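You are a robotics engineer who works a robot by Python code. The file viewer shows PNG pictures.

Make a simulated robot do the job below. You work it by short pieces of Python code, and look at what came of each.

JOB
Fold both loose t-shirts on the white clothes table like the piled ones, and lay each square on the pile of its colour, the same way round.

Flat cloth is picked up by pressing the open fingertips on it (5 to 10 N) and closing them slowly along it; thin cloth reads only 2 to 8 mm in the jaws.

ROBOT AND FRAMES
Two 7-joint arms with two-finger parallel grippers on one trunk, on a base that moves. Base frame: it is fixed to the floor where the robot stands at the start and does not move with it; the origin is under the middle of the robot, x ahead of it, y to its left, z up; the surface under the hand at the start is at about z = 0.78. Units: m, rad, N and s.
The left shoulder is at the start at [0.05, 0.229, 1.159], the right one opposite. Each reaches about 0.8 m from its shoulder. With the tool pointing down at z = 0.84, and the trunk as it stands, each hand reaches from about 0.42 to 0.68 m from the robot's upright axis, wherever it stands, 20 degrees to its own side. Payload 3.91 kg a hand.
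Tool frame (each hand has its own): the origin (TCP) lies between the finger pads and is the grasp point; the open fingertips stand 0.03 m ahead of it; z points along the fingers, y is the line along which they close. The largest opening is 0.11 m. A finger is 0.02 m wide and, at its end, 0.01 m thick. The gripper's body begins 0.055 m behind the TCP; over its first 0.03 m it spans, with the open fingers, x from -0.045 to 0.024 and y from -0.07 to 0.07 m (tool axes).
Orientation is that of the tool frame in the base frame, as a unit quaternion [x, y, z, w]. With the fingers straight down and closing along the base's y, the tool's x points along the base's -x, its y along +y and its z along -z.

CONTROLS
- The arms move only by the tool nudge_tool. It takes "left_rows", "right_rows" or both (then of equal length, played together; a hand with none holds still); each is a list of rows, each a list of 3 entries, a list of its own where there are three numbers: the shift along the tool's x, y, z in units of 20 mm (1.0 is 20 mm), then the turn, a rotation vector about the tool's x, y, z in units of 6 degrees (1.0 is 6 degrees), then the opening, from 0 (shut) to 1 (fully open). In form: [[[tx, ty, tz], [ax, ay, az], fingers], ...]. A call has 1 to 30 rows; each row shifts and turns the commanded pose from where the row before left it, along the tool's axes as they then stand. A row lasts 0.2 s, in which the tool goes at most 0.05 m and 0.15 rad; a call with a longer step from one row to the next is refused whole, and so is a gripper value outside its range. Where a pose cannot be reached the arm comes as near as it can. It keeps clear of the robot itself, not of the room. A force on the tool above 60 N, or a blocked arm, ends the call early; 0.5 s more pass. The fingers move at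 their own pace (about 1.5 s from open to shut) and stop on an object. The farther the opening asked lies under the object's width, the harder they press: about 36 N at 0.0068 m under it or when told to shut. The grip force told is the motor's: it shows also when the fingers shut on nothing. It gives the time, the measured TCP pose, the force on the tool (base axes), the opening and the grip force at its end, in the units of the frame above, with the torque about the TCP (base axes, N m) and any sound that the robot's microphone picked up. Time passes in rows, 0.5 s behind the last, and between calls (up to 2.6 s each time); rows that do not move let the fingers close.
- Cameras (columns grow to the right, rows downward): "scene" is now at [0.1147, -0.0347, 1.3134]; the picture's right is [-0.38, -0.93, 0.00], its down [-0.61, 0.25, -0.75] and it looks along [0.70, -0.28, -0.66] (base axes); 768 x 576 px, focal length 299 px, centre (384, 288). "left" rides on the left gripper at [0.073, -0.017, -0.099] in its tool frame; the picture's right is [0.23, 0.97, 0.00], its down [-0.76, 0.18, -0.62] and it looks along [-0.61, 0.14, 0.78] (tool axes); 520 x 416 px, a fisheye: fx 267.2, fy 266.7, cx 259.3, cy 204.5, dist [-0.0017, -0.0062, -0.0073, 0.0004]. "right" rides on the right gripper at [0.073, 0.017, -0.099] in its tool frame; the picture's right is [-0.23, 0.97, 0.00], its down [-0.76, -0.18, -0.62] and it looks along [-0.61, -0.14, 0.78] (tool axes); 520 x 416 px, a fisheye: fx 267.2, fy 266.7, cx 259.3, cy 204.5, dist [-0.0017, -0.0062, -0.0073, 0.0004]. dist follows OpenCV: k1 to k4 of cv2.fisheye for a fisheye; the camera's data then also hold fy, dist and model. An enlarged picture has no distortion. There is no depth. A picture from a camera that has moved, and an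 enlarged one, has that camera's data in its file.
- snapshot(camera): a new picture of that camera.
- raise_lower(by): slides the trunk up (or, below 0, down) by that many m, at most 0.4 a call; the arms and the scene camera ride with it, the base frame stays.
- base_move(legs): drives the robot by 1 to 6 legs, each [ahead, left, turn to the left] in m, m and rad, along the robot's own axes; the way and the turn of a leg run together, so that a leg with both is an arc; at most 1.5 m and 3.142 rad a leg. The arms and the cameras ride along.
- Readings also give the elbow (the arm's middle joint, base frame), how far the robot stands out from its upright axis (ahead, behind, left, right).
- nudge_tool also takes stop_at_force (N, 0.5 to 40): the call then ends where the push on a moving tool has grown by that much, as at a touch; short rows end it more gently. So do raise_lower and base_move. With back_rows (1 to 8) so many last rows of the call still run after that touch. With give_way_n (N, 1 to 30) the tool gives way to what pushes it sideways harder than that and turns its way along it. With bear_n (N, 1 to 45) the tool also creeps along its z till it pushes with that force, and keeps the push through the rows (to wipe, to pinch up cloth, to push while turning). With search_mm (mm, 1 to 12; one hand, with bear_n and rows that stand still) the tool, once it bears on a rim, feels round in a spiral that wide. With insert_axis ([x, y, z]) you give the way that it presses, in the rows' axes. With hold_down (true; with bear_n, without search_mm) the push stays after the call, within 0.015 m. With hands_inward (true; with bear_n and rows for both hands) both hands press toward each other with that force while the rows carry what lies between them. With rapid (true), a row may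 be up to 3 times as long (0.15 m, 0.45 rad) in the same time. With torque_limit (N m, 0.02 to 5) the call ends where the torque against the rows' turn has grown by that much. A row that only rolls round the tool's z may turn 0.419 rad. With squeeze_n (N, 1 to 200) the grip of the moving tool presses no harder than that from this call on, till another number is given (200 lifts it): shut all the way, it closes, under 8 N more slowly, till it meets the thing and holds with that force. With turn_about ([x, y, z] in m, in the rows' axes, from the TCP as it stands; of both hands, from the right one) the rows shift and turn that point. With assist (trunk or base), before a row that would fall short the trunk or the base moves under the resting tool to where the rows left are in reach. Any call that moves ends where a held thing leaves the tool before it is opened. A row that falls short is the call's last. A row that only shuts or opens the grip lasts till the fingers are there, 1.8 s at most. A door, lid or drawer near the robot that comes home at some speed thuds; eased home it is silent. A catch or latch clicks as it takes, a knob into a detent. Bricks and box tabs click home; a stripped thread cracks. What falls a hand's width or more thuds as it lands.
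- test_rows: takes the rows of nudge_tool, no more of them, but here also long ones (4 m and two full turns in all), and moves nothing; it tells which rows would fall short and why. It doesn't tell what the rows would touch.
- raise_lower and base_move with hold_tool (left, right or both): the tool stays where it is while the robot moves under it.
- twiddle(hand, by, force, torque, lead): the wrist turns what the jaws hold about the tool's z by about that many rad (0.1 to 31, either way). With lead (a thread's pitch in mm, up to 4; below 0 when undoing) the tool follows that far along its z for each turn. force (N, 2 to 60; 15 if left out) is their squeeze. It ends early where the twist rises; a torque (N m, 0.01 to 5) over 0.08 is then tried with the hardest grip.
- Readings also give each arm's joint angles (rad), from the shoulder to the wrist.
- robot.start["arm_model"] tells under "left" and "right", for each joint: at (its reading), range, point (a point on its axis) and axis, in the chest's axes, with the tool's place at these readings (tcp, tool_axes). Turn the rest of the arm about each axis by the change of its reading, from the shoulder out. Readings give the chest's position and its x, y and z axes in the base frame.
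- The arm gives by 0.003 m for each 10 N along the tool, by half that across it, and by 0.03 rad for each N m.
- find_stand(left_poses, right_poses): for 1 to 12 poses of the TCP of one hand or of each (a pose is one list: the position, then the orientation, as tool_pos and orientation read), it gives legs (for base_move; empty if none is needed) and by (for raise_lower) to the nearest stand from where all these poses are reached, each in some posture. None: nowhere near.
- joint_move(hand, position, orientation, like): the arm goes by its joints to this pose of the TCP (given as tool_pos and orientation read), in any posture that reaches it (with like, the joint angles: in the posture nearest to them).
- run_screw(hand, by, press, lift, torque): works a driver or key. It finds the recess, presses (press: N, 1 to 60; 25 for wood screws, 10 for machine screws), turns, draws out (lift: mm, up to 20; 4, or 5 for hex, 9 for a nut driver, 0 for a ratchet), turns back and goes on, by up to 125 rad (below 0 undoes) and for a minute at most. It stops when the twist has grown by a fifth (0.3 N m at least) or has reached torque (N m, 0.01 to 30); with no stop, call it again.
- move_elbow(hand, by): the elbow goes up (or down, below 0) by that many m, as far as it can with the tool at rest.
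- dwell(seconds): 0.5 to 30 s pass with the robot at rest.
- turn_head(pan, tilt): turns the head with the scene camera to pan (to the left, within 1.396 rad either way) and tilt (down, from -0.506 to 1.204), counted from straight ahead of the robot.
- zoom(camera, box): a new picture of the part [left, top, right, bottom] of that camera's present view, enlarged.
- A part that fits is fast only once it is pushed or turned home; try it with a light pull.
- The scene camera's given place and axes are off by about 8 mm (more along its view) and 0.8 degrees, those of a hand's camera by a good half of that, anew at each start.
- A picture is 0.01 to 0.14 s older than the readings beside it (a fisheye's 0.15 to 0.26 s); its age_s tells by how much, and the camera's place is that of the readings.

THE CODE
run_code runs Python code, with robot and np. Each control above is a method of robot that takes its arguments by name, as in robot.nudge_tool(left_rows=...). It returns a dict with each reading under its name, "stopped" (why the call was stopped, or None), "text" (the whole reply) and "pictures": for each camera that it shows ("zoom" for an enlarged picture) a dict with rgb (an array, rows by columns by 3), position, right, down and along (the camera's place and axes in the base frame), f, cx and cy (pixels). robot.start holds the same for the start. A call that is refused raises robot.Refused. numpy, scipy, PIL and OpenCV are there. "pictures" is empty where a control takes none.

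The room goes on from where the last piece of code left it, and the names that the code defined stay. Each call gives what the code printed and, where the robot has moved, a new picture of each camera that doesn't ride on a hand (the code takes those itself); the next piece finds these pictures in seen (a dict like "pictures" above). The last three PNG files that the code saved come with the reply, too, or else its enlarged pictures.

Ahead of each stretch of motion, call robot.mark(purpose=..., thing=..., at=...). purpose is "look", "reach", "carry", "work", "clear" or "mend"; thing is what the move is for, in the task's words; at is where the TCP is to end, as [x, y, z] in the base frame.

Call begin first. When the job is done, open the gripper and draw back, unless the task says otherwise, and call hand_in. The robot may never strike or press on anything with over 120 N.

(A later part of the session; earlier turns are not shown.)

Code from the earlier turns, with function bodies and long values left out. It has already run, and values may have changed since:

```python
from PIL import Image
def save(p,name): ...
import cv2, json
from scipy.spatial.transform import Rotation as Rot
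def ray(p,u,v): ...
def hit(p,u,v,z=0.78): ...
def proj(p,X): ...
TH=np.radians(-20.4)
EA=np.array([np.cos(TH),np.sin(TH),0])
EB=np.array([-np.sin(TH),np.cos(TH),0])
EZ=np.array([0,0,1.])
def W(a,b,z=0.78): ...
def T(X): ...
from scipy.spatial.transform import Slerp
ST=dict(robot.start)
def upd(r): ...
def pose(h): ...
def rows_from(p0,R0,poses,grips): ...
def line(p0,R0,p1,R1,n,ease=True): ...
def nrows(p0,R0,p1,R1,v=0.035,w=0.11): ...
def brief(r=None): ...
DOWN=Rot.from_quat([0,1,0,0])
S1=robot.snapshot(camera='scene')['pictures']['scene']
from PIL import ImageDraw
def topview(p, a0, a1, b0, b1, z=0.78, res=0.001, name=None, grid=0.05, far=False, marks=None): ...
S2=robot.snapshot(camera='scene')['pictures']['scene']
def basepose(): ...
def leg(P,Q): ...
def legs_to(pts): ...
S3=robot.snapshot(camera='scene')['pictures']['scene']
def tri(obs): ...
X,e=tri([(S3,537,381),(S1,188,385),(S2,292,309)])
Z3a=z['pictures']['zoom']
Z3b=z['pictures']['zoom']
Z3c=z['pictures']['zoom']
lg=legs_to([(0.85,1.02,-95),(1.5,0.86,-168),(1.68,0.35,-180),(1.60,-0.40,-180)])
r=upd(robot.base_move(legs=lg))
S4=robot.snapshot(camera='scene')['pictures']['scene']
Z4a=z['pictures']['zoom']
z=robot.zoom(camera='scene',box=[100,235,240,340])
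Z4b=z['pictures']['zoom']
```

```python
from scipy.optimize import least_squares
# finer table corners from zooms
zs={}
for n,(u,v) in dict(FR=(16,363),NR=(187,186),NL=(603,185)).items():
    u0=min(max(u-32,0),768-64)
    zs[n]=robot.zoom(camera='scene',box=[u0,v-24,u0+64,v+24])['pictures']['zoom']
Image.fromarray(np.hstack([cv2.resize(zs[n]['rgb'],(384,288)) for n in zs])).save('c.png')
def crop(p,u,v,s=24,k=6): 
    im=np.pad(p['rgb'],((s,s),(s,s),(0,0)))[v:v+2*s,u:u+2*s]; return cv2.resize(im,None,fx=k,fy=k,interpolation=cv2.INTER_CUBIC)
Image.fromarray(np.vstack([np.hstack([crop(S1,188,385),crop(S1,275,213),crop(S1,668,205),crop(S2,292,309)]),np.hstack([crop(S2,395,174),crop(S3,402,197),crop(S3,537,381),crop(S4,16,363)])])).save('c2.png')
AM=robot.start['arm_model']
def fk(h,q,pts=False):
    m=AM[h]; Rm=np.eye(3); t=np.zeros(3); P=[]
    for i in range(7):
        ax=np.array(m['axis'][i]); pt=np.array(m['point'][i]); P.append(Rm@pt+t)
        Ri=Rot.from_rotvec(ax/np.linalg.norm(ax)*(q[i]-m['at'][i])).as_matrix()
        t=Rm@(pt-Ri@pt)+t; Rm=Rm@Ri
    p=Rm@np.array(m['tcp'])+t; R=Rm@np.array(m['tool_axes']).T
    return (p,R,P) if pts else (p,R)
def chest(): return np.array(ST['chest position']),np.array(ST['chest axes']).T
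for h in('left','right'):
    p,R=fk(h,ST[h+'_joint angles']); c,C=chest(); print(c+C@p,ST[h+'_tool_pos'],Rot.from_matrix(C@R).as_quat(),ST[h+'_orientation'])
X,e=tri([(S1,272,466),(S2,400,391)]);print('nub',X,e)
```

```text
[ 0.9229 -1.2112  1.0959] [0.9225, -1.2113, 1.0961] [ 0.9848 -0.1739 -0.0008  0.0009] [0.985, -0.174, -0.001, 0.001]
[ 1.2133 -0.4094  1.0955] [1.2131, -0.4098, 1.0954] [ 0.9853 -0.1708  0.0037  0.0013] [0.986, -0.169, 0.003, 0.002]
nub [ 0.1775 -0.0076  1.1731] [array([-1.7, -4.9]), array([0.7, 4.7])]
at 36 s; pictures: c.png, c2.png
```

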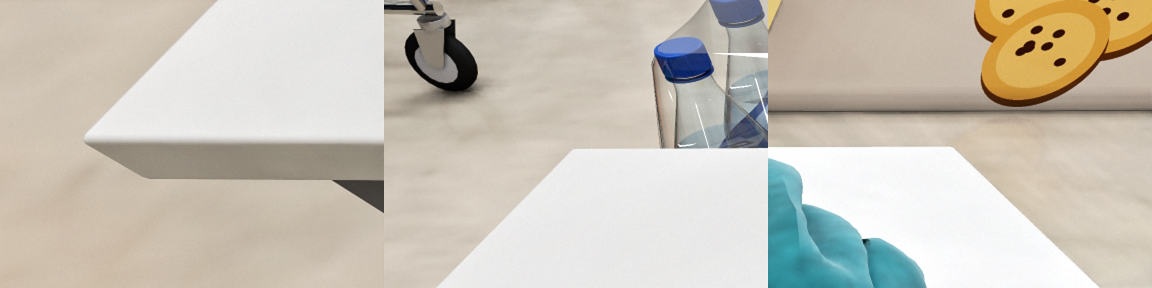

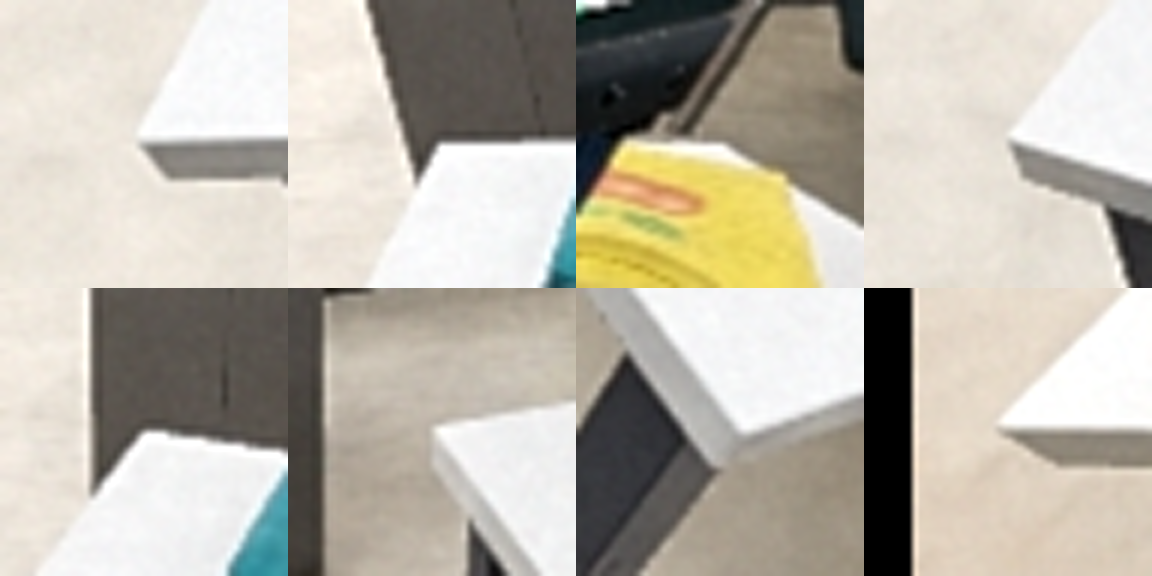

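```python
def corr(p,x):
    q=dict(p); M=np.array([p['right'],p['down'],p['along']]).T
    # mounting error in the camera's own axes (zoom pictures share the axes of the camera, or carry their own)
    base=p.get('_M',M)
    Rw=Rot.from_rotvec(base@x[:3]).as_matrix(); M2=Rw@M
    q['right'],q['down'],q['along']=M2.T; q['position']=np.array(p['position'])+base@x[3:6]; return q
print({k:v for k,v in Z4a.items() if k!='rgb'}); print({k:v for k,v in S4.items() if k!='rgb'})
obs=[(S1,'NL',187.0,384.8),(S1,'FL',276.3,212.8),(S1,'FR',668.3,204.8),(S2,'NL',292.2,308.3),(S2,'FL',394.8,173.7),(S3,'FL',402,196.3),(S3,'NL',540.3,382.3),(S4,'FR',14.7,362.5),(S4,'NR',186.7,186.8),(S4,'NL',601.7,185.5)]
def tab(y):
    a,b,da,db,th,z=y; c,s=np.cos(th),np.sin(th); o={}
    for n,(i,j) in dict(NL=(-1,1),FL=(1,1),NR=(-1,-1),FR=(1,-1)).items():
        o[n]=W(a+c*i*da/2-s*j*db/2,b+s*i*da/2+c*j*db/2,z)
    return o
def res(v):
    tb=tab(v[6:]); r=[]
    for p,n,u,w in obs: r+=list((proj(corr(p,v[:6]),tb[n])[0]-[u,w])/0.5)
    return np.r_[r,v[:3]/0.01,v[3:6]/0.008]
f=least_squares(res,np.r_[np.zeros(6),0.83,-0.37,0.74,1.55,0,0.78]); print(f.x,np.round(f.fun,1))
print(np.sqrt(np.diag(np.linalg.inv(f.jac.T@f.jac))))
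```

```text
{'position': array([ 1.2627, -0.8812,  1.3061]), 'right': array([ 0.3395,  0.9406, -0.0004]), 'down': array([ 0.6747, -0.2438, -0.6967]), 'along': array([-0.6554,  0.2362, -0.7174]), 'f': 1147.7, 'cx': 380.2, 'cy': 376.3, 'age_s': 0.028}
{'position': array([ 1.2627, -0.8812,  1.3061]), 'right': array([ 0.3395,  0.9406, -0.0004]), 'down': array([ 0.6747, -0.2438, -0.6967]), 'along': array([-0.6554,  0.2362, -0.7174]), 'f': 298.9, 'cx': 384.0, 'cy': 288.0, 'age_s': 0.028}
[-0.002  -0.0052  0.0076 -0.003   0.0087 -0.0083  0.8207 -0.3735  0.7483  1.5603 -0.0041  0.765 ] [-0.  -0.   0.2  0.5 -0.4  0.1 -0.5  0.2  0.6  0.1  0.6 -0.1 -0.1 -0.1  0.1  0.1 -0.6 -0.3  0.5 -0.2 -0.2 -0.5  0.8 -0.4  1.1 -1. ]
[0.0019 0.0024 0.0017 0.0036 0.0062 0.0056 0.001  0.0009 0.0029 0.0052 0.0024 0.008 ]
at 36 s; pictures: none, as the robot has not moved
```

```python
CX=f.x[:6].copy(); ZT=0.767
def C(p): return corr(p,CX)
def scene(): return C(robot.snapshot(camera='scene')['pictures']['scene'])
def zoomS(box,name=None):
    p=robot.zoom(camera='scene',box=[int(x) for x in box])['pictures']['zoom']
    if name: save(p,name)
    return C(p)
topview(C(Z4a),0.55,1.15,-0.70,-0.10,z=ZT+0.005,res=0.0007,name='t1.png',far=True)
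KP=dict(hemN=(713,430),hemF=(666,124),neckN=(54,274),neckF=(93,186),shN=(79,360),shF=(178,119),slN_top=(143,515),slN_bot=(312,447),slF_top=(272,49),slF_bot=(369,88),apN=(298,408),apF=(352,111))
K={n:T(hit(C(Z4a),*uv,ZT+0.005)) for n,uv in KP.items()}
for n in K: print(n,K[n])
def tool(yaw,lean=0,leandir=None):
    """yaw: table-frame direction (deg) in which the hand camera looks (=-x of tool). lean: deg, fingers point toward leandir (deg)."""
    R=Rot.from_euler('z',TH+np.radians(yaw))*DOWN
    if lean:
        d=np.array([np.cos(TH+np.radians(leandir)),np.sin(TH+np.radians(leandir)),0])
        R=Rot.from_rotvec(np.cross(-EZ,d)*np.radians(lean))*R
    return R
```

```text
hemN [ 1.0325 -0.192   0.772 ]
hemF [ 0.6991 -0.166   0.772 ]
neckN [ 0.8846 -0.6306  0.772 ]
neckF [ 0.781  -0.6217  0.772 ]
shN [ 0.971  -0.5963  0.772 ]
shF [ 0.6892 -0.5677  0.772 ]
slN_top [ 1.0981 -0.5347  0.772 ]
slN_bot [ 1.0463 -0.439   0.772 ]
slF_top [ 0.5783 -0.4979  0.772 ]
slF_bot [ 0.6431 -0.41    0.772 ]
apN [ 1.0139 -0.4494  0.772 ]
apF [ 0.6783 -0.4237  0.772 ]
at 36 s; pictures: t1.png
```

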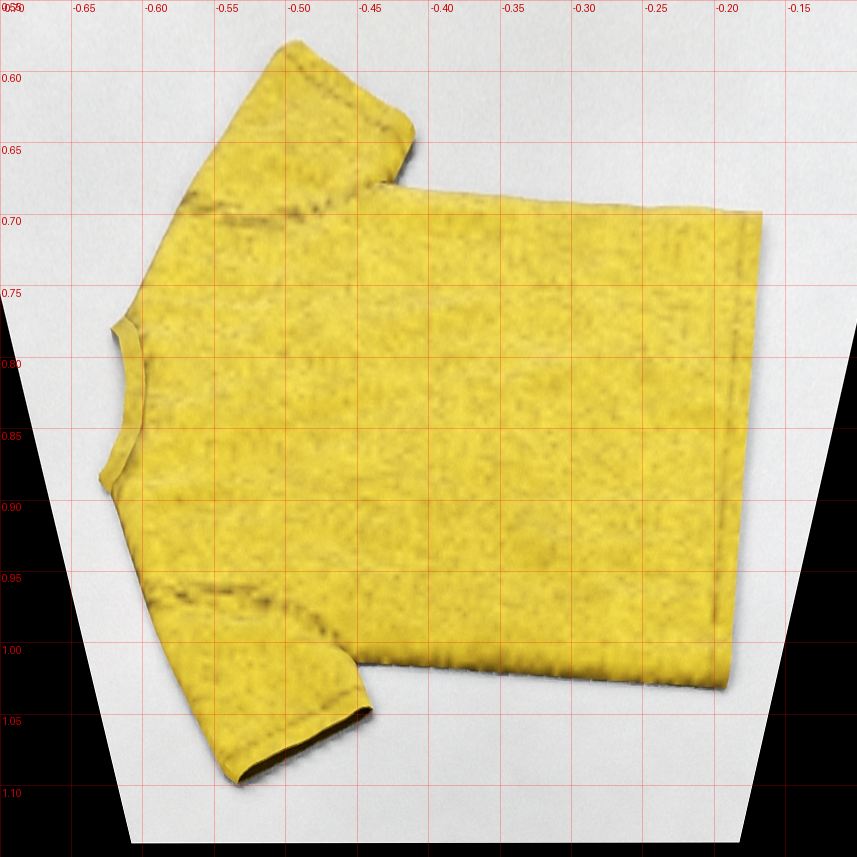

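```python
from scipy.interpolate import PchipInterpolator, CubicSpline
HANDS=('left','right')
GR={'left':1.0,'right':1.0}
def plan(wps,v=0.03,w=0.10,nmin=1,ease=0.5,start=None,smooth=True):
    """wps: dict hand -> list of (pos,rot,grip), equal lengths. Returns dict hand -> (poses,grips)"""
    hs=list(wps); m=len(wps[hs[0]]); P={};R={};G={}
    for h in hs:
        p0,R0=(start or {}).get(h) or pose(h)
        P[h]=np.array([p0]+[x[0] for x in wps[h]]); R[h]=Rot.concatenate([R0]+[x[1] for x in wps[h]]); G[h]=np.array([GR[h]]+[x[2] for x in wps[h]],float)
    d=[max(max(np.linalg.norm(P[h][i+1]-P[h][i])/v,(R[h][i].inv()*R[h][i+1]).magnitude()/w) for h in hs)+1e-3 for i in range(m)]
    t=np.r_[0,np.cumsum(d)]; n=max(nmin,int(np.ceil(t[-1])))
    s=np.arange(1,n+1)/n; s=(1-ease)*s+ease*(1-np.cos(np.pi*s))/2; ts=np.clip(s*t[-1],0,t[-1])
    out={}
    for h in hs:
        pp=PchipInterpolator(t,P[h])(ts) if (smooth and m>1) else np.stack([np.interp(ts,t,P[h][:,k]) for k in range(3)],1)
        rr=Slerp(t,R[h])(ts); gg=np.interp(ts,t,G[h])
        out[h]=([(pp[i],rr[i]) for i in range(n)],list(gg))
    return out
def torows(pl,start=None):
    return {h+'_rows':rows_from(*((start or {}).get(h) or pose(h)),*pl[h]) for h in pl}
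def test(wps,show=True,**k):
    k.setdefault('v',0.06);k.setdefault('w',0.25)
    while True:
        pl=plan(wps,**k)
        if len(next(iter(pl.values()))[1])<=30: break
        k['v']*=1.2;k['w']*=1.2
    t=robot.test_rows(**torows(pl))['text']
    if show: print(len(next(iter(pl.values()))[1]),'rows:',t)
    return t
def go(wps,v=0.03,w=0.10,nmin=1,ease=0.5,smooth=True,verbose=True,**kw):
    pl=plan(wps,v,w,nmin,ease,smooth=smooth); rows=torows(pl); n=len(next(iter(rows.values())))
    nch=int(np.ceil(n/30)); sz=int(np.ceil(n/nch))
    for i in range(0,n,sz):
        r=upd(robot.nudge_tool(**{k:x[i:i+sz] for k,x in rows.items()},**kw))
        for h in pl: GR[h]=float(pl[h][1][min(i+sz,n)-1])
        if r['stopped']: break
    if verbose:
        extra=[l for l in r['text'].split('\n') if l.split(':')[0] not in ST and not l.startswith(('left joints allow','right joints allow'))]
        if extra: print(extra)
        brief(r)
        print('err',{h:(np.round(T(pose(h)[0]-wps[h][-1][0]),4).tolist(),round(np.degrees((pose(h)[1].inv()*wps[h][-1][1]).magnitude()),1)) for h in wps})
    return r
class Fr:
    def __init__(s,o,ang): s.o=np.array(o[:2],float); s.ang=ang; a=np.radians(ang); s.u=np.array([np.cos(a),np.sin(a)]); s.w=np.array([-np.sin(a),np.cos(a)])
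    def __call__(s,u,w,z): x=s.o+s.u*u+s.w*w; return W(x[0],x[1],z)
    def inv(s,t): d=np.array(t[:2])-s.o; return np.array([d@s.u,d@s.w])
hc=(K['hemN']+K['hemF'])/2; nc=(K['neckN']+K['neckF'])/2
F0=Fr(hc,np.degrees(np.arctan2(*(nc-hc)[1::-1]))); print(F0.o,F0.ang,F0.w)
for n in K: print(n,F0.inv(K[n]))
ZG=ZT+0.03
F1=Fr(F0.o+[0.15,0.0],F0.ang+7)
def fold_wps(F,u,w0,wf,zg,R,h,n=6,zend=0.02):
    r=w0-wf; out=[]
    for t in np.linspace(0,np.pi,n+1)[1:]:
        out.append((F(u,wf+r*np.cos(t),zg+h*abs(r)*np.sin(t)+zend*t/np.pi),R,0))
    return out
RL0,RR0=tool(F0.ang),tool(F0.ang+180); RL1,RR1=tool(F1.ang),tool(F1.ang+180)
wl=[(F0(0.315,0.222,ZG+0.05),RL0,0.33),(F0(0.315,0.222,ZG),RL0,0.33),(F1(0.315,0.222,ZG+0.01),RL1,0)]+fold_wps(F1,0.315,0.222,0.093,ZG,RL1,0.8)
wr=[(F0(0.03,0.15,ZG+0.05),RR0,0.33),(F0(0.03,0.15,ZG),RR0,0.33),(F1(0.03,0.15,ZG+0.01),RR1,0)]+fold_wps(F1,0.03,0.15,0.093,ZG,RR1,0.8)
print([T(x[0]) for x in wl]); print([T(x[0]) for x in wr])
test({'left':wl,'right':wr})
```

```text
[ 0.8658 -0.179 ] -94.2206110936109 [ 0.9973 -0.0736]
hemN [0.0007 0.1672]
hemF [-0.0007 -0.1672]
neckN [0.449 0.052]
neckF [ 0.4477 -0.052 ]
shN [0.4084 0.1356]
shF [ 0.4007 -0.1475]
slN_top [0.3377 0.2579]
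slN_bot [0.246  0.1991]
slF_top [ 0.3392 -0.2633]
slF_bot [ 0.2468 -0.2051]
apN [0.2588 0.1676]
apF [ 0.2578 -0.169 ]
[array([ 1.064 , -0.5095,  0.847 ]), array([ 1.064 , -0.5095,  0.797 ]), array([ 1.2528, -0.4828,  0.807 ]), array([ 1.2355, -0.4837,  0.8519]), array([ 1.1884, -0.486 ,  0.893 ]), array([ 1.124 , -0.4891,  0.9102]), array([ 1.0595, -0.4922,  0.8997]), array([ 1.0124, -0.4945,  0.8653]), array([ 0.9951, -0.4954,  0.817 ])]
[array([ 1.0132, -0.2199,  0.847 ]), array([ 1.0132, -0.2199,  0.797 ]), array([ 1.1671, -0.2017,  0.807 ]), array([ 1.1594, -0.202 ,  0.8231]), array([ 1.1386, -0.2031,  0.8432]), array([ 1.1101, -0.2044,  0.8526]), array([ 1.0817, -0.2058,  0.8498]), array([ 1.0608, -0.2068,  0.8365]), array([ 1.0532, -0.2072,  0.817 ])]
18 rows: every row is in reach
at 36 s; pictures: scene
```

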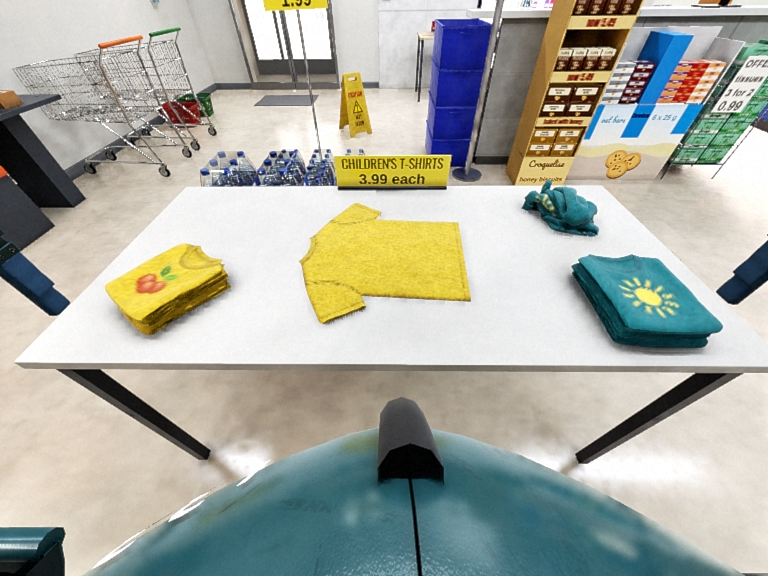

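```python
robot.mark(purpose='reach',thing='yellow t-shirt: near sleeve and hem corner',at=F0(0.315,0.222,ZG).tolist())
r=go({'left':[(F0(0.315,0.222,ZG+0.035),RL0,0.33)],'right':[(F0(0.03,0.15,ZG+0.035),RR0,0.33)]},v=0.032,w=0.10)
def hand(h,name=None,marks=None,k=2):
    p=robot.snapshot(camera=h)['pictures'][h]
    if name: 
        I=Image.fromarray(cv2.resize(p['rgb'],None,fx=k,fy=k,interpolation=cv2.INTER_CUBIC)); d=ImageDraw.Draw(I)
        for X in (marks if marks is not None else []):
            x,y=proj(p,X)[0]*k; d.ellipse([x-3,y-3,x+3,y+3],outline=(255,0,0),width=2)
        I.save(name)
    return p
def tipmarks(h,z,gap=None):
    p,R=pose(h); g=(gap or ST[h+'_finger_gap'])/2; out=[]
    for y in(-g-0.01,-g,g,g+0.01):
        for x in(-0.01,0.01):
            X=p+R.apply([x,y,0.03]); zz=R.apply([0,0,1]); out.append(X+zz*(z-X[2])/zz[2])
    return out
KW=[W(*k) for k in K.values()]
Lp=hand('left','l.png',tipmarks('left',ZT+0.005)+KW); Rp=hand('right','r.png',tipmarks('right',ZT+0.005)+KW)
```

```text
left T [ 1.0644 -0.5103  0.8321] F [0.0, 0.2, -0.3] gap 0.0358 grip 0.0 q [1.234, 0.379, -1.456, 1.204, -1.857, 1.449, -0.833] elb [ 1.2823 -0.7137  1.0639]
right T [ 1.0141 -0.2196  0.832 ] F [0.0, 0.1, 0.0] gap 0.0355 grip 0.1 q [1.133, 0.314, -1.133, 0.93, -2.075, 1.545, -0.956] elb [ 1.2794 -0.081   1.04  ]
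t 39.6 base [ 1.6092 -0.3838] hd 180.6 chest z 1.1596 out [0.65, 0.3, 0.39, 0.38] head [0.0, 0.799]
err {'left': ([0.0004, -0.0008, 0.0001], np.float64(0.2)), 'right': ([0.001, 0.0004, -0.0], np.float64(0.1))}
at 40 s; pictures: scene, l.png, r.png
```

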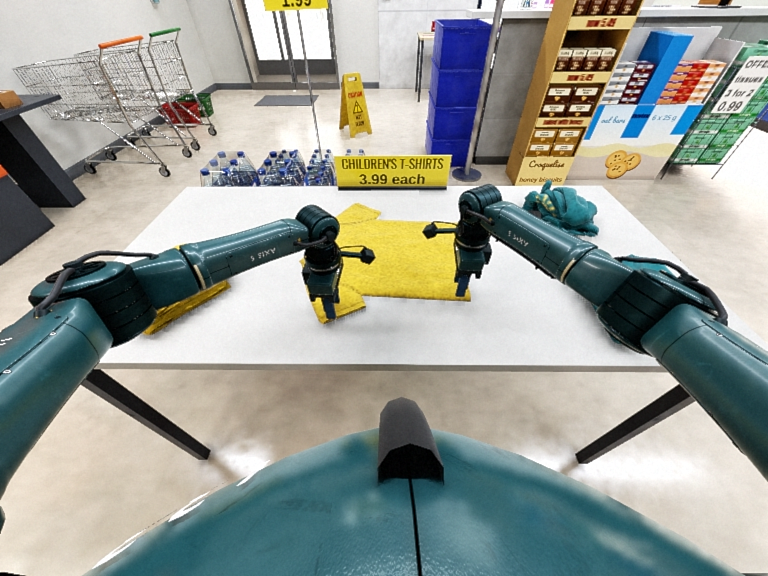

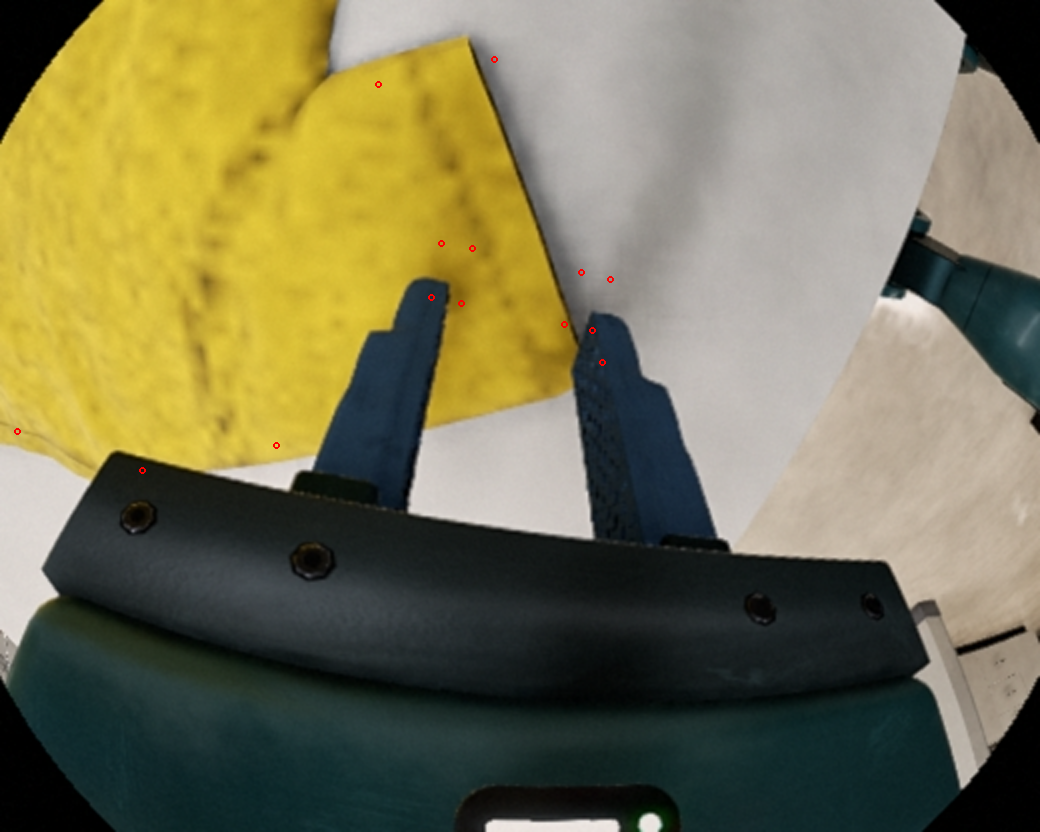

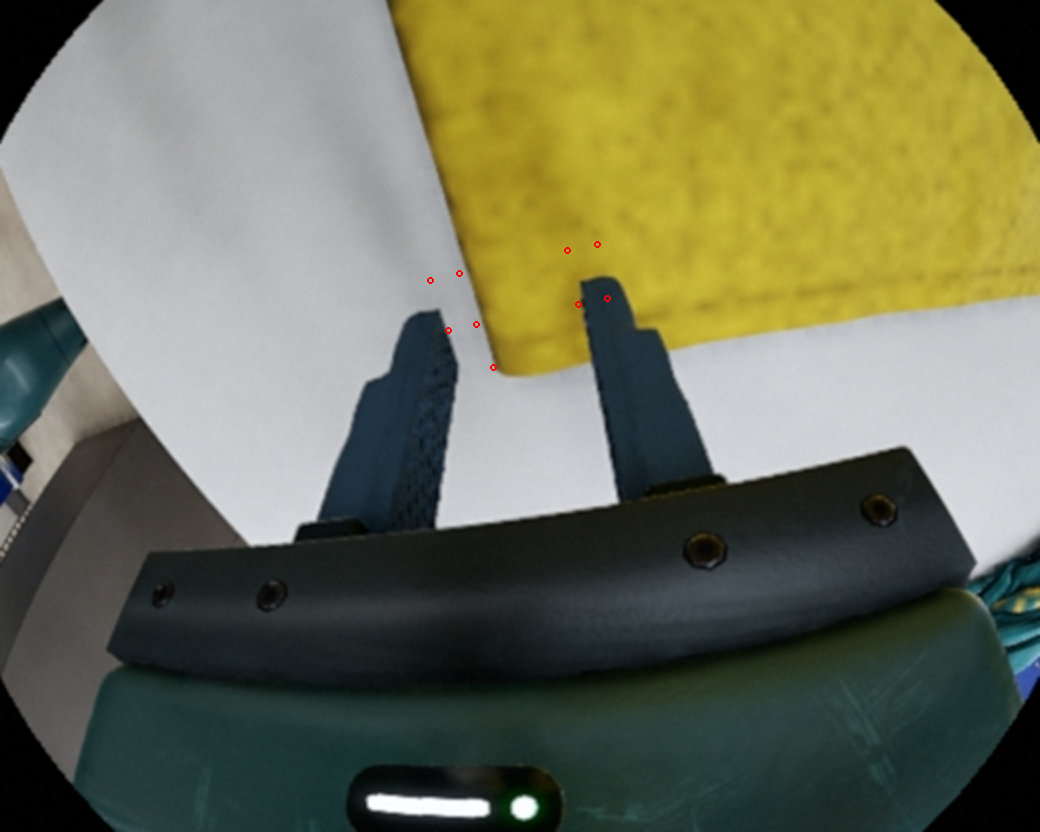

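```python
for n,o in dict(slbot=[(Lp,234,19),(C(Z4a),312,446)],ap=[(Lp,165,37),(C(Z4a),296,405)],sltop=[(Lp,292,193),(C(Z4a),143,515)],hem=[(Rp,251,187),(C(Z4a),713,428)]).items():
    X,e=tri(o); X2,e2=tri([o[0],(Z4a,)+o[1][1:]]); print(n,T(X),e,T(X2),e2)
p,R=pose('left'); print(proj(Lp,[p+R.apply([0.01,y,0.03]) for y in(-0.028,-0.018,0.018,0.028)])*2)
p,R=pose('right'); print(proj(Rp,[p+R.apply([0.01,y,0.03]) for y in(-0.028,-0.018,0.018,0.028)])*2)
S5=zoomS([290,190,510,355],'z1.png')
topview(Lp,0.94,1.16,-0.62,-0.38,z=0.785,res=0.0004,name='t1.png',far=True,grid=0.02,marks=[T(x) for x in tipmarks('left',0.78)])
topview(Rp,0.92,1.1,-0.32,-0.12,z=0.785,res=0.0004,name='t2.png',far=True,grid=0.02,marks=[T(x) for x in tipmarks('right',0.78)])
```

```text
slbot [ 1.0377 -0.4365  0.7636] [array([0. , 5.2]), array([ 5.3, -0.6])] [ 1.0385 -0.4325  0.7795] [array([ 0. , -1.6]), array([-1.6,  0.2])]
ap [ 0.9924 -0.4505  0.7516] [array([-0. ,  3.8]), array([ 4.1, -0.1])] [ 0.9996 -0.4451  0.7738] [array([ 0. , -1.9]), array([-1.9,  0.1])]
sltop [ 1.0949 -0.5395  0.7726] [array([ 3.4, -6.5]), array([-7.7, -5.1])] [ 1.0917 -0.5297  0.7856] [array([ 4.2, -8. ]), array([-8.9, -6. ])]
hem [ 1.0307 -0.1905  0.7728] [array([-0.9, -1.8]), array([ 2. , -1.1])] [ 1.0276 -0.1919  0.7837] [array([2.3, 4.6]), array([-5.3,  2.8])]
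[[426.7083 282.8991]
 [463.4746 289.7432]
 [592.8331 316.6588]
 [626.5777 324.4115]]
[[415.4007 324.8174]
 [448.9183 317.1724]
 [576.924  290.6817]
 [613.1979 283.95  ]]
at 40 s; pictures: z1.png, t1.png, t2.png
```

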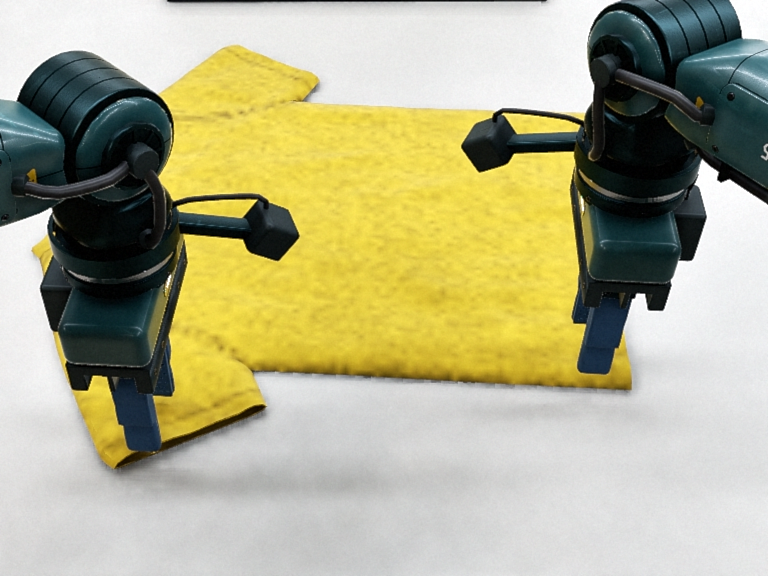

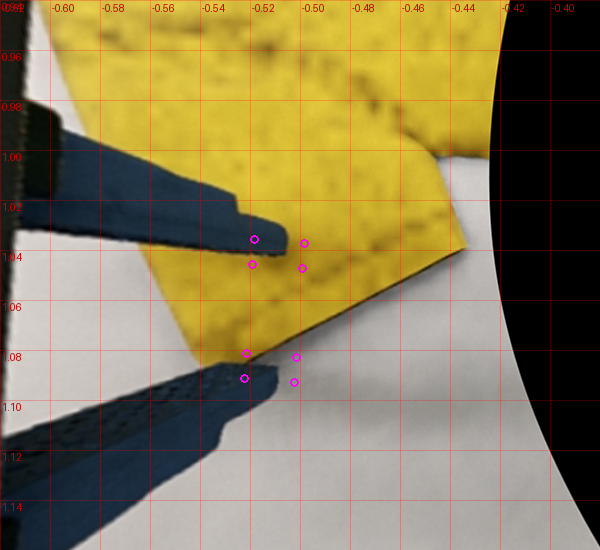

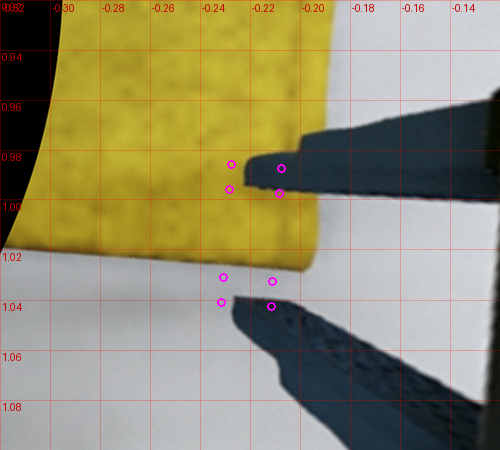

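```python
def step(h,dW):
    return (pose(h)[1].inv().apply(dW)/0.02).tolist()
wdir=EA*F0.w[0]+EB*F0.w[1]
rows={}
for h,dw in(('left',-0.006),('right',-0.006)):
    rows[h+'_rows']=[[step(h,wdir*dw/2-EZ*0.005),[0,0,0],0.33]]*2+[[[0,0,0],[0,0,0],0.33]]*9
r=upd(robot.nudge_tool(**rows,bear_n=7)); print(r['text']); brief(r)
Lp=hand('left','l.png'); Rp=hand('right','r.png')
```

```text
time_s: 42.0
left_tool_pos: [0.8143, -0.8463, 0.8147]
left_orientation: [0.842, 0.539, 0.0, -0.001]
left_force: [0.5, -1.2, 7.2]
left_mean force: [0.5, -0.96, 5.97]
left_ft_torque: [-0.04, -0.02, 0.0]
left_finger_gap: 0.0358
left_grip_force: 0.1
left_joint angles: [1.213, 0.346, -1.464, 1.127, -1.868, 1.412, -0.869]
left_elbow: [0.9549, -1.106, 1.057]
right_tool_pos: [0.8682, -0.5568, 0.804]
right_orientation: [-0.541, 0.841, 0.003, -0.001]
right_force: [1.5, 0.2, 7.1]
right_mean force: [0.55, 0.07, 3.25]
right_ft_torque: [0.1, 0.07, -0.03]
right_finger_gap: 0.0352
right_grip_force: 0.1
right_joint angles: [1.115, 0.265, -1.15, 0.812, -2.087, 1.464, -1.011]
right_elbow: [1.1651, -0.5349, 1.0332]
left joints allow a turn about the tool's z of: [2.094, -4.014]
right joints allow a turn about the tool's z of: [4.189, -1.92]
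trunk travel left (down, up): [-0.38, 0.123]
robot x, y, heading: [1.3744, -0.9207, 2.796]
stands out: [0.66, 0.3, 0.38, 0.36]
chest position: [1.3744, -0.922, 1.1596]
chest axes: [[-0.9404, 0.3401, 0.0016], [-0.3402, -0.9404, 0.0], [0.0015, -0.0006, 1.0]]
head pan, tilt: [0.0, 0.799]
left T [ 1.0582 -0.5094  0.8147] F [0.5, -1.2, 7.2] gap 0.0358 grip 0.1 q [1.213, 0.346, -1.464, 1.127, -1.868, 1.412, -0.869] elb [ 1.2805 -0.7038  1.057 ]
right T [ 1.0078 -0.2192  0.804 ] F [1.5, 0.2, 7.1] gap 0.0352 grip 0.1 q [1.115, 0.265, -1.15, 0.812, -2.087, 1.464, -1.011] elb [ 1.2785 -0.0952  1.0332]
t 42.0 base [ 1.6091 -0.3839] hd 180.6 chest z 1.1596 out [0.66, 0.3, 0.38, 0.36] head [0.0, 0.799]
at 42 s; pictures: scene, l.png, r.png
```

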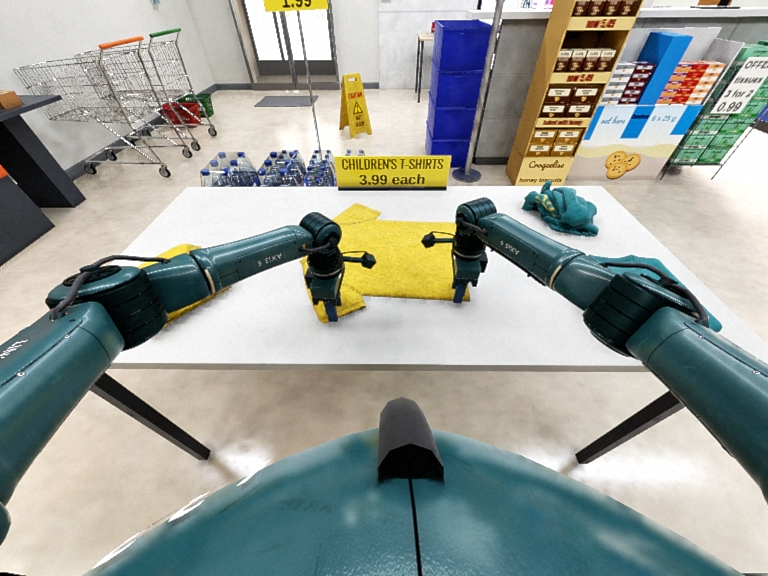

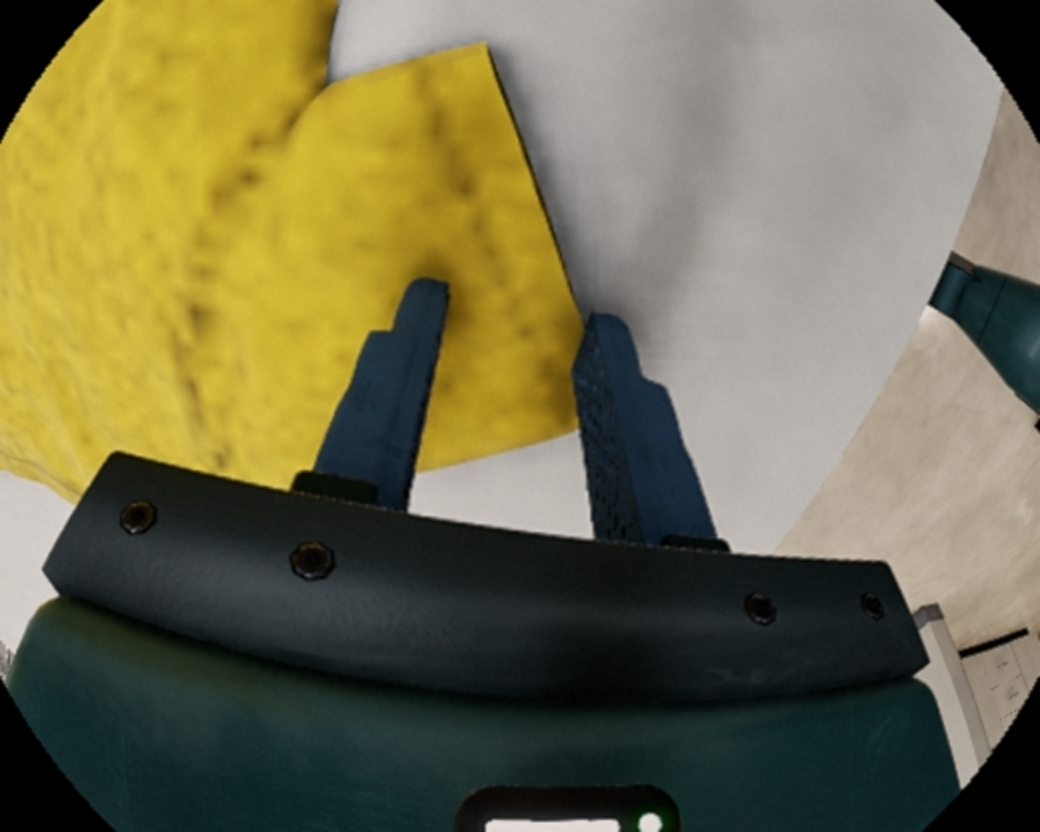

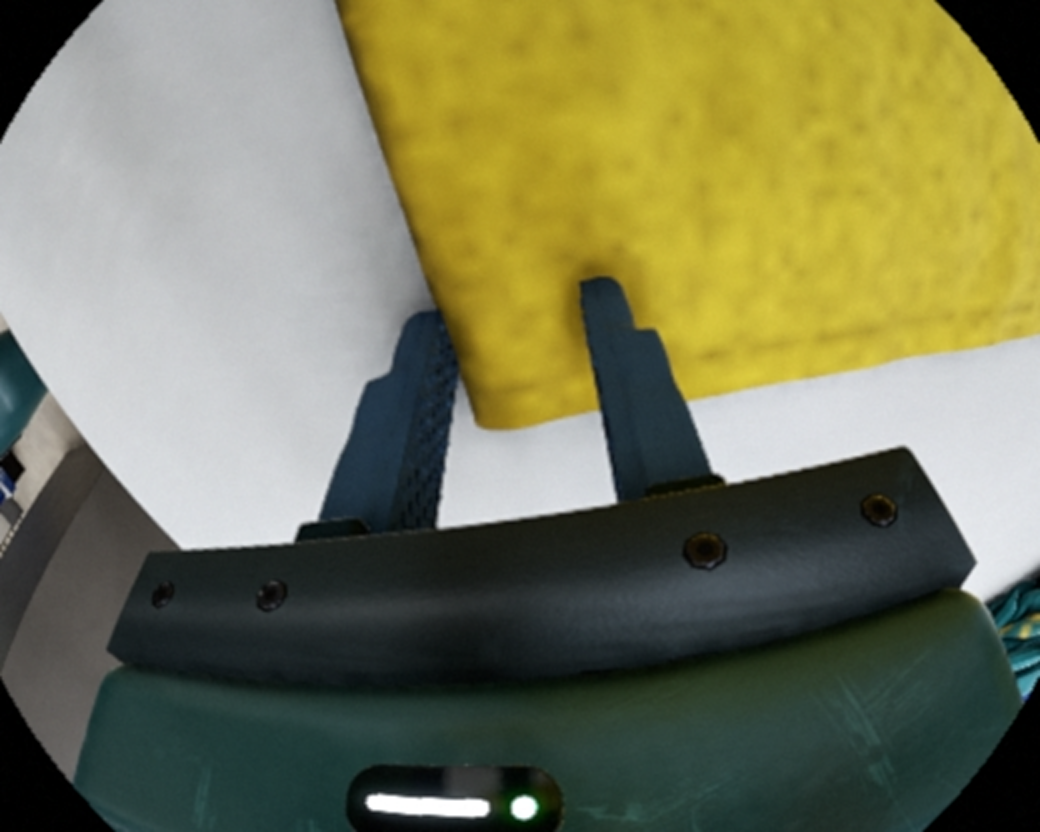

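```python
Z3=[0,0,0]
seq=[0.29,0.25,0.21,0.17,0.13,0.0,0.0]
rows={h+'_rows':[[Z3,Z3,g] for g in seq] for h in HANDS}
r=upd(robot.nudge_tool(**rows,bear_n=7)); GR.update(left=0,right=0); print(r['text']); brief(r)
Lp=hand('left','l.png'); Rp=hand('right','r.png'); S5=zoomS([290,190,510,355],'z1.png')
```

```text
time_s: 49.0
left_tool_pos: [0.814, -0.8459, 0.8148]
left_orientation: [0.842, 0.54, 0.001, -0.002]
left_force: [0.4, 0.2, 6.1]
left_mean force: [0.35, 0.06, 6.86]
left_ft_torque: [0.01, 0.04, 0.0]
left_finger_gap: 0.0051
left_grip_force: 4.7
left_joint angles: [1.213, 0.346, -1.464, 1.129, -1.868, 1.408, -0.867]
left_elbow: [0.9549, -1.106, 1.057]
right_tool_pos: [0.8669, -0.5565, 0.8042]
right_orientation: [-0.542, 0.841, 0.002, -0.002]
right_force: [-0.5, -0.6, 8.2]
right_mean force: [-0.77, 0.03, 6.95]
right_ft_torque: [0.0, 0.03, 0.01]
right_finger_gap: 0.0042
right_grip_force: 4.3
right_joint angles: [1.121, 0.26, -1.15, 0.798, -2.082, 1.463, -1.019]
right_elbow: [1.164, -0.537, 1.034]
left joints allow a turn about the tool's z of: [2.094, -4.014]
right joints allow a turn about the tool's z of: [4.189, -1.92]
trunk travel left (down, up): [-0.38, 0.123]
robot x, y, heading: [1.3744, -0.9207, 2.796]
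stands out: [0.66, 0.3, 0.38, 0.36]
chest position: [1.3742, -0.922, 1.1596]
chest axes: [[-0.9404, 0.3402, 0.0013], [-0.3402, -0.9404, -0.0001], [0.0012, -0.0005, 1.0]]
head pan, tilt: [0.0, 0.799]
left T [ 1.0578 -0.5091  0.8148] F [0.4, 0.2, 6.1] gap 0.0051 grip 4.7 q [1.213, 0.346, -1.464, 1.129, -1.868, 1.408, -0.867] elb [ 1.2805 -0.7038  1.057 ]
right T [ 1.0065 -0.2194  0.8042] F [-0.5, -0.6, 8.2] gap 0.0042 grip 4.3 q [1.121, 0.26, -1.15, 0.798, -2.082, 1.463, -1.019] elb [ 1.2782 -0.0976  1.034 ]
t 49.0 base [ 1.6091 -0.3839] hd 180.6 chest z 1.1596 out [0.66, 0.3, 0.38, 0.36] head [0.0, 0.799]
at 49 s; pictures: scene, l.png, r.png, z1.png
```

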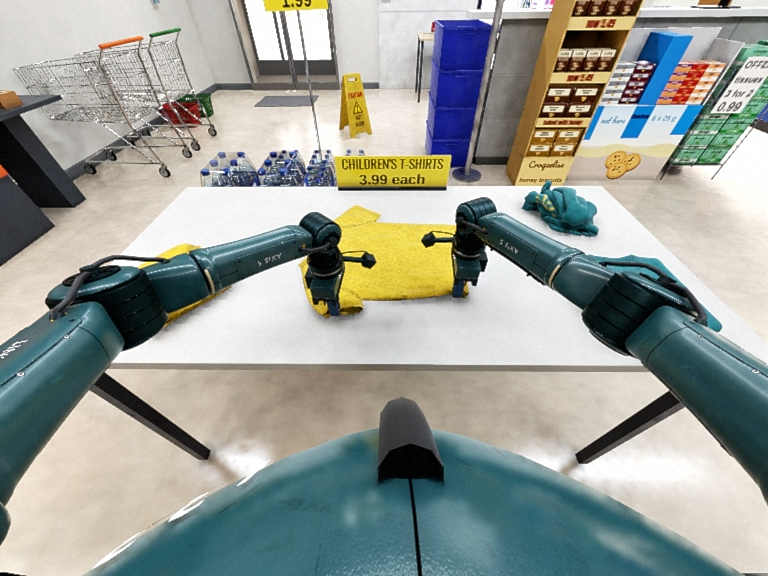

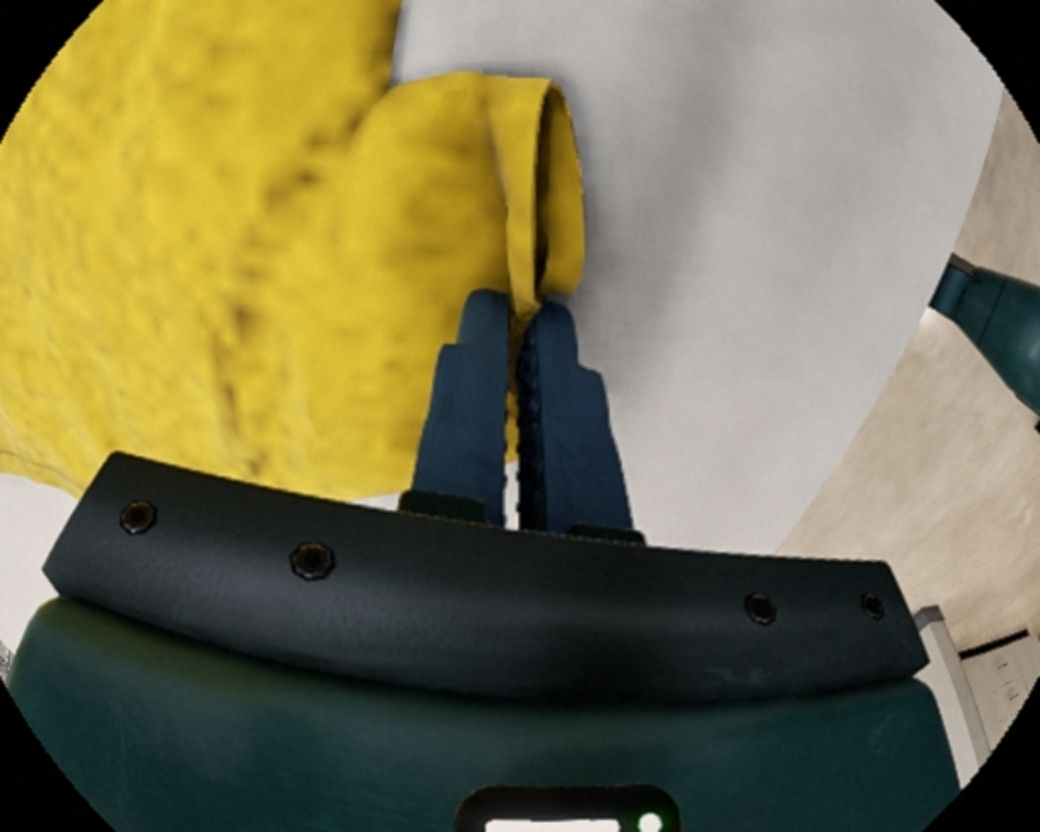

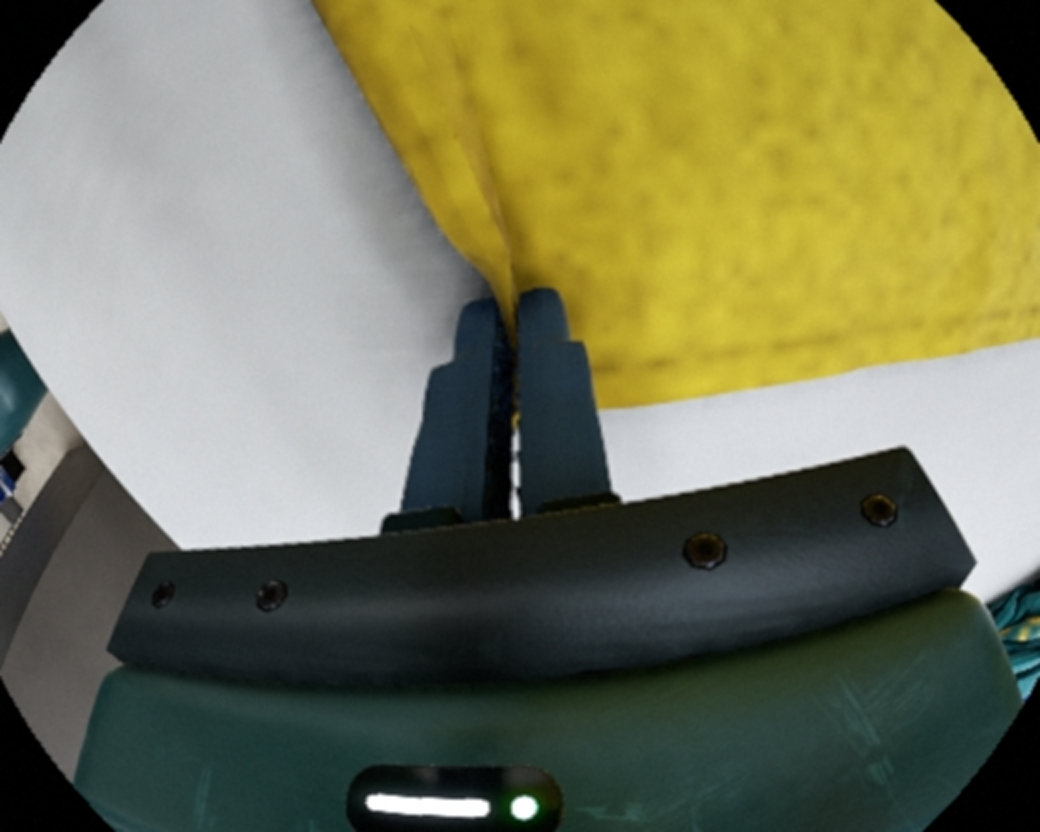

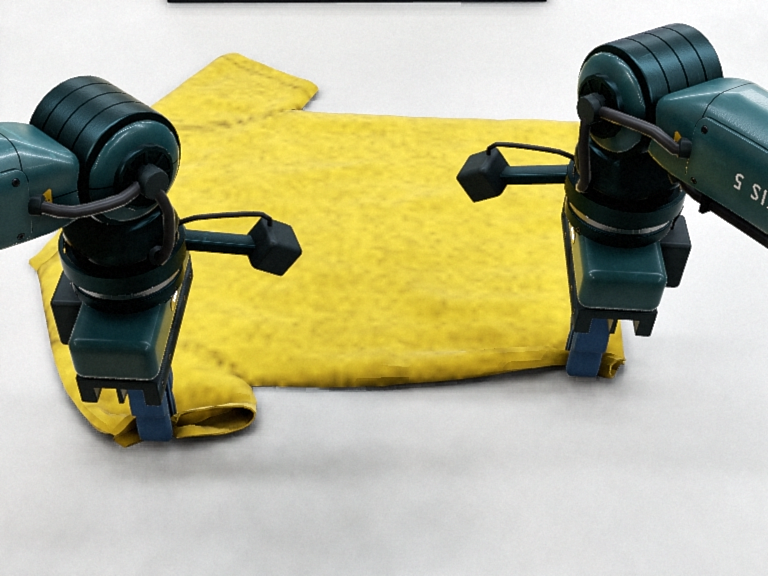

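```python
ZT=0.778; ZC={'left':0.8147,'right':0.8045}   # TCP height at table contact
F0b=Fr(F0.o+F0.w*0.0155,F0.ang)
G={h:F0b.inv(T(pose(h)[0])) for h in HANDS}; print(G)
F1=Fr(F0.o+[0.165,0.0],F0.ang+6)
RL1,RR1=tool(F1.ang),tool(F1.ang+180)
robot.mark(purpose='work',thing='yellow t-shirt: draw it nearer and fold the near side in',at=F1(0.315,0.0,0.83).tolist())
Fm=Fr(F0b.o+F0.w*0.012,F0.ang)
r=go({'left':[(Fm(*G['left'],ZC['left']+0.008),RL0,0),(F1(*G['left'],ZC['left']+0.012),RL1,0)],
      'right':[(Fm(*G['right'],ZC['right']+0.008),RR0,0),(F1(*G['right'],ZC['right']+0.012),RR1,0)]},v=0.016)
S6=zoomS([230,210,530,435],'z1.png'); Lp=hand('left','l.png'); Rp=hand('right','r.png')
```

```text
{'left': array([0.3151, 0.2003]), 'right': array([0.03  , 0.1278])}
left T [ 1.2413 -0.4884  0.8224] F [-0.3, 0.4, 0.0] gap 0.0048 grip 3.6 q [1.1, 0.604, -1.527, 1.962, -2.019, 1.51, -0.187] elb [ 1.3235 -0.7763  1.039 ]
right T [ 1.1612 -0.2053  0.8135] F [-0.3, -0.2, -0.1] gap 0.0042 grip 3.4 q [0.901, 0.689, -1.173, 1.721, -2.075, 1.587, -0.66] elb [1.3533 0.0244 1.0101]
t 51.8 base [ 1.6091 -0.3839] hd 180.6 chest z 1.1597 out [0.5, 0.3, 0.45, 0.48] head [0.0, 0.799]
err {'left': ([0.0005, -0.0007, -0.0043], np.float64(0.2)), 'right': ([0.0017, -0.0003, -0.003], np.float64(0.6))}
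at 52 s; pictures: scene, z1.png, l.png, r.png
```

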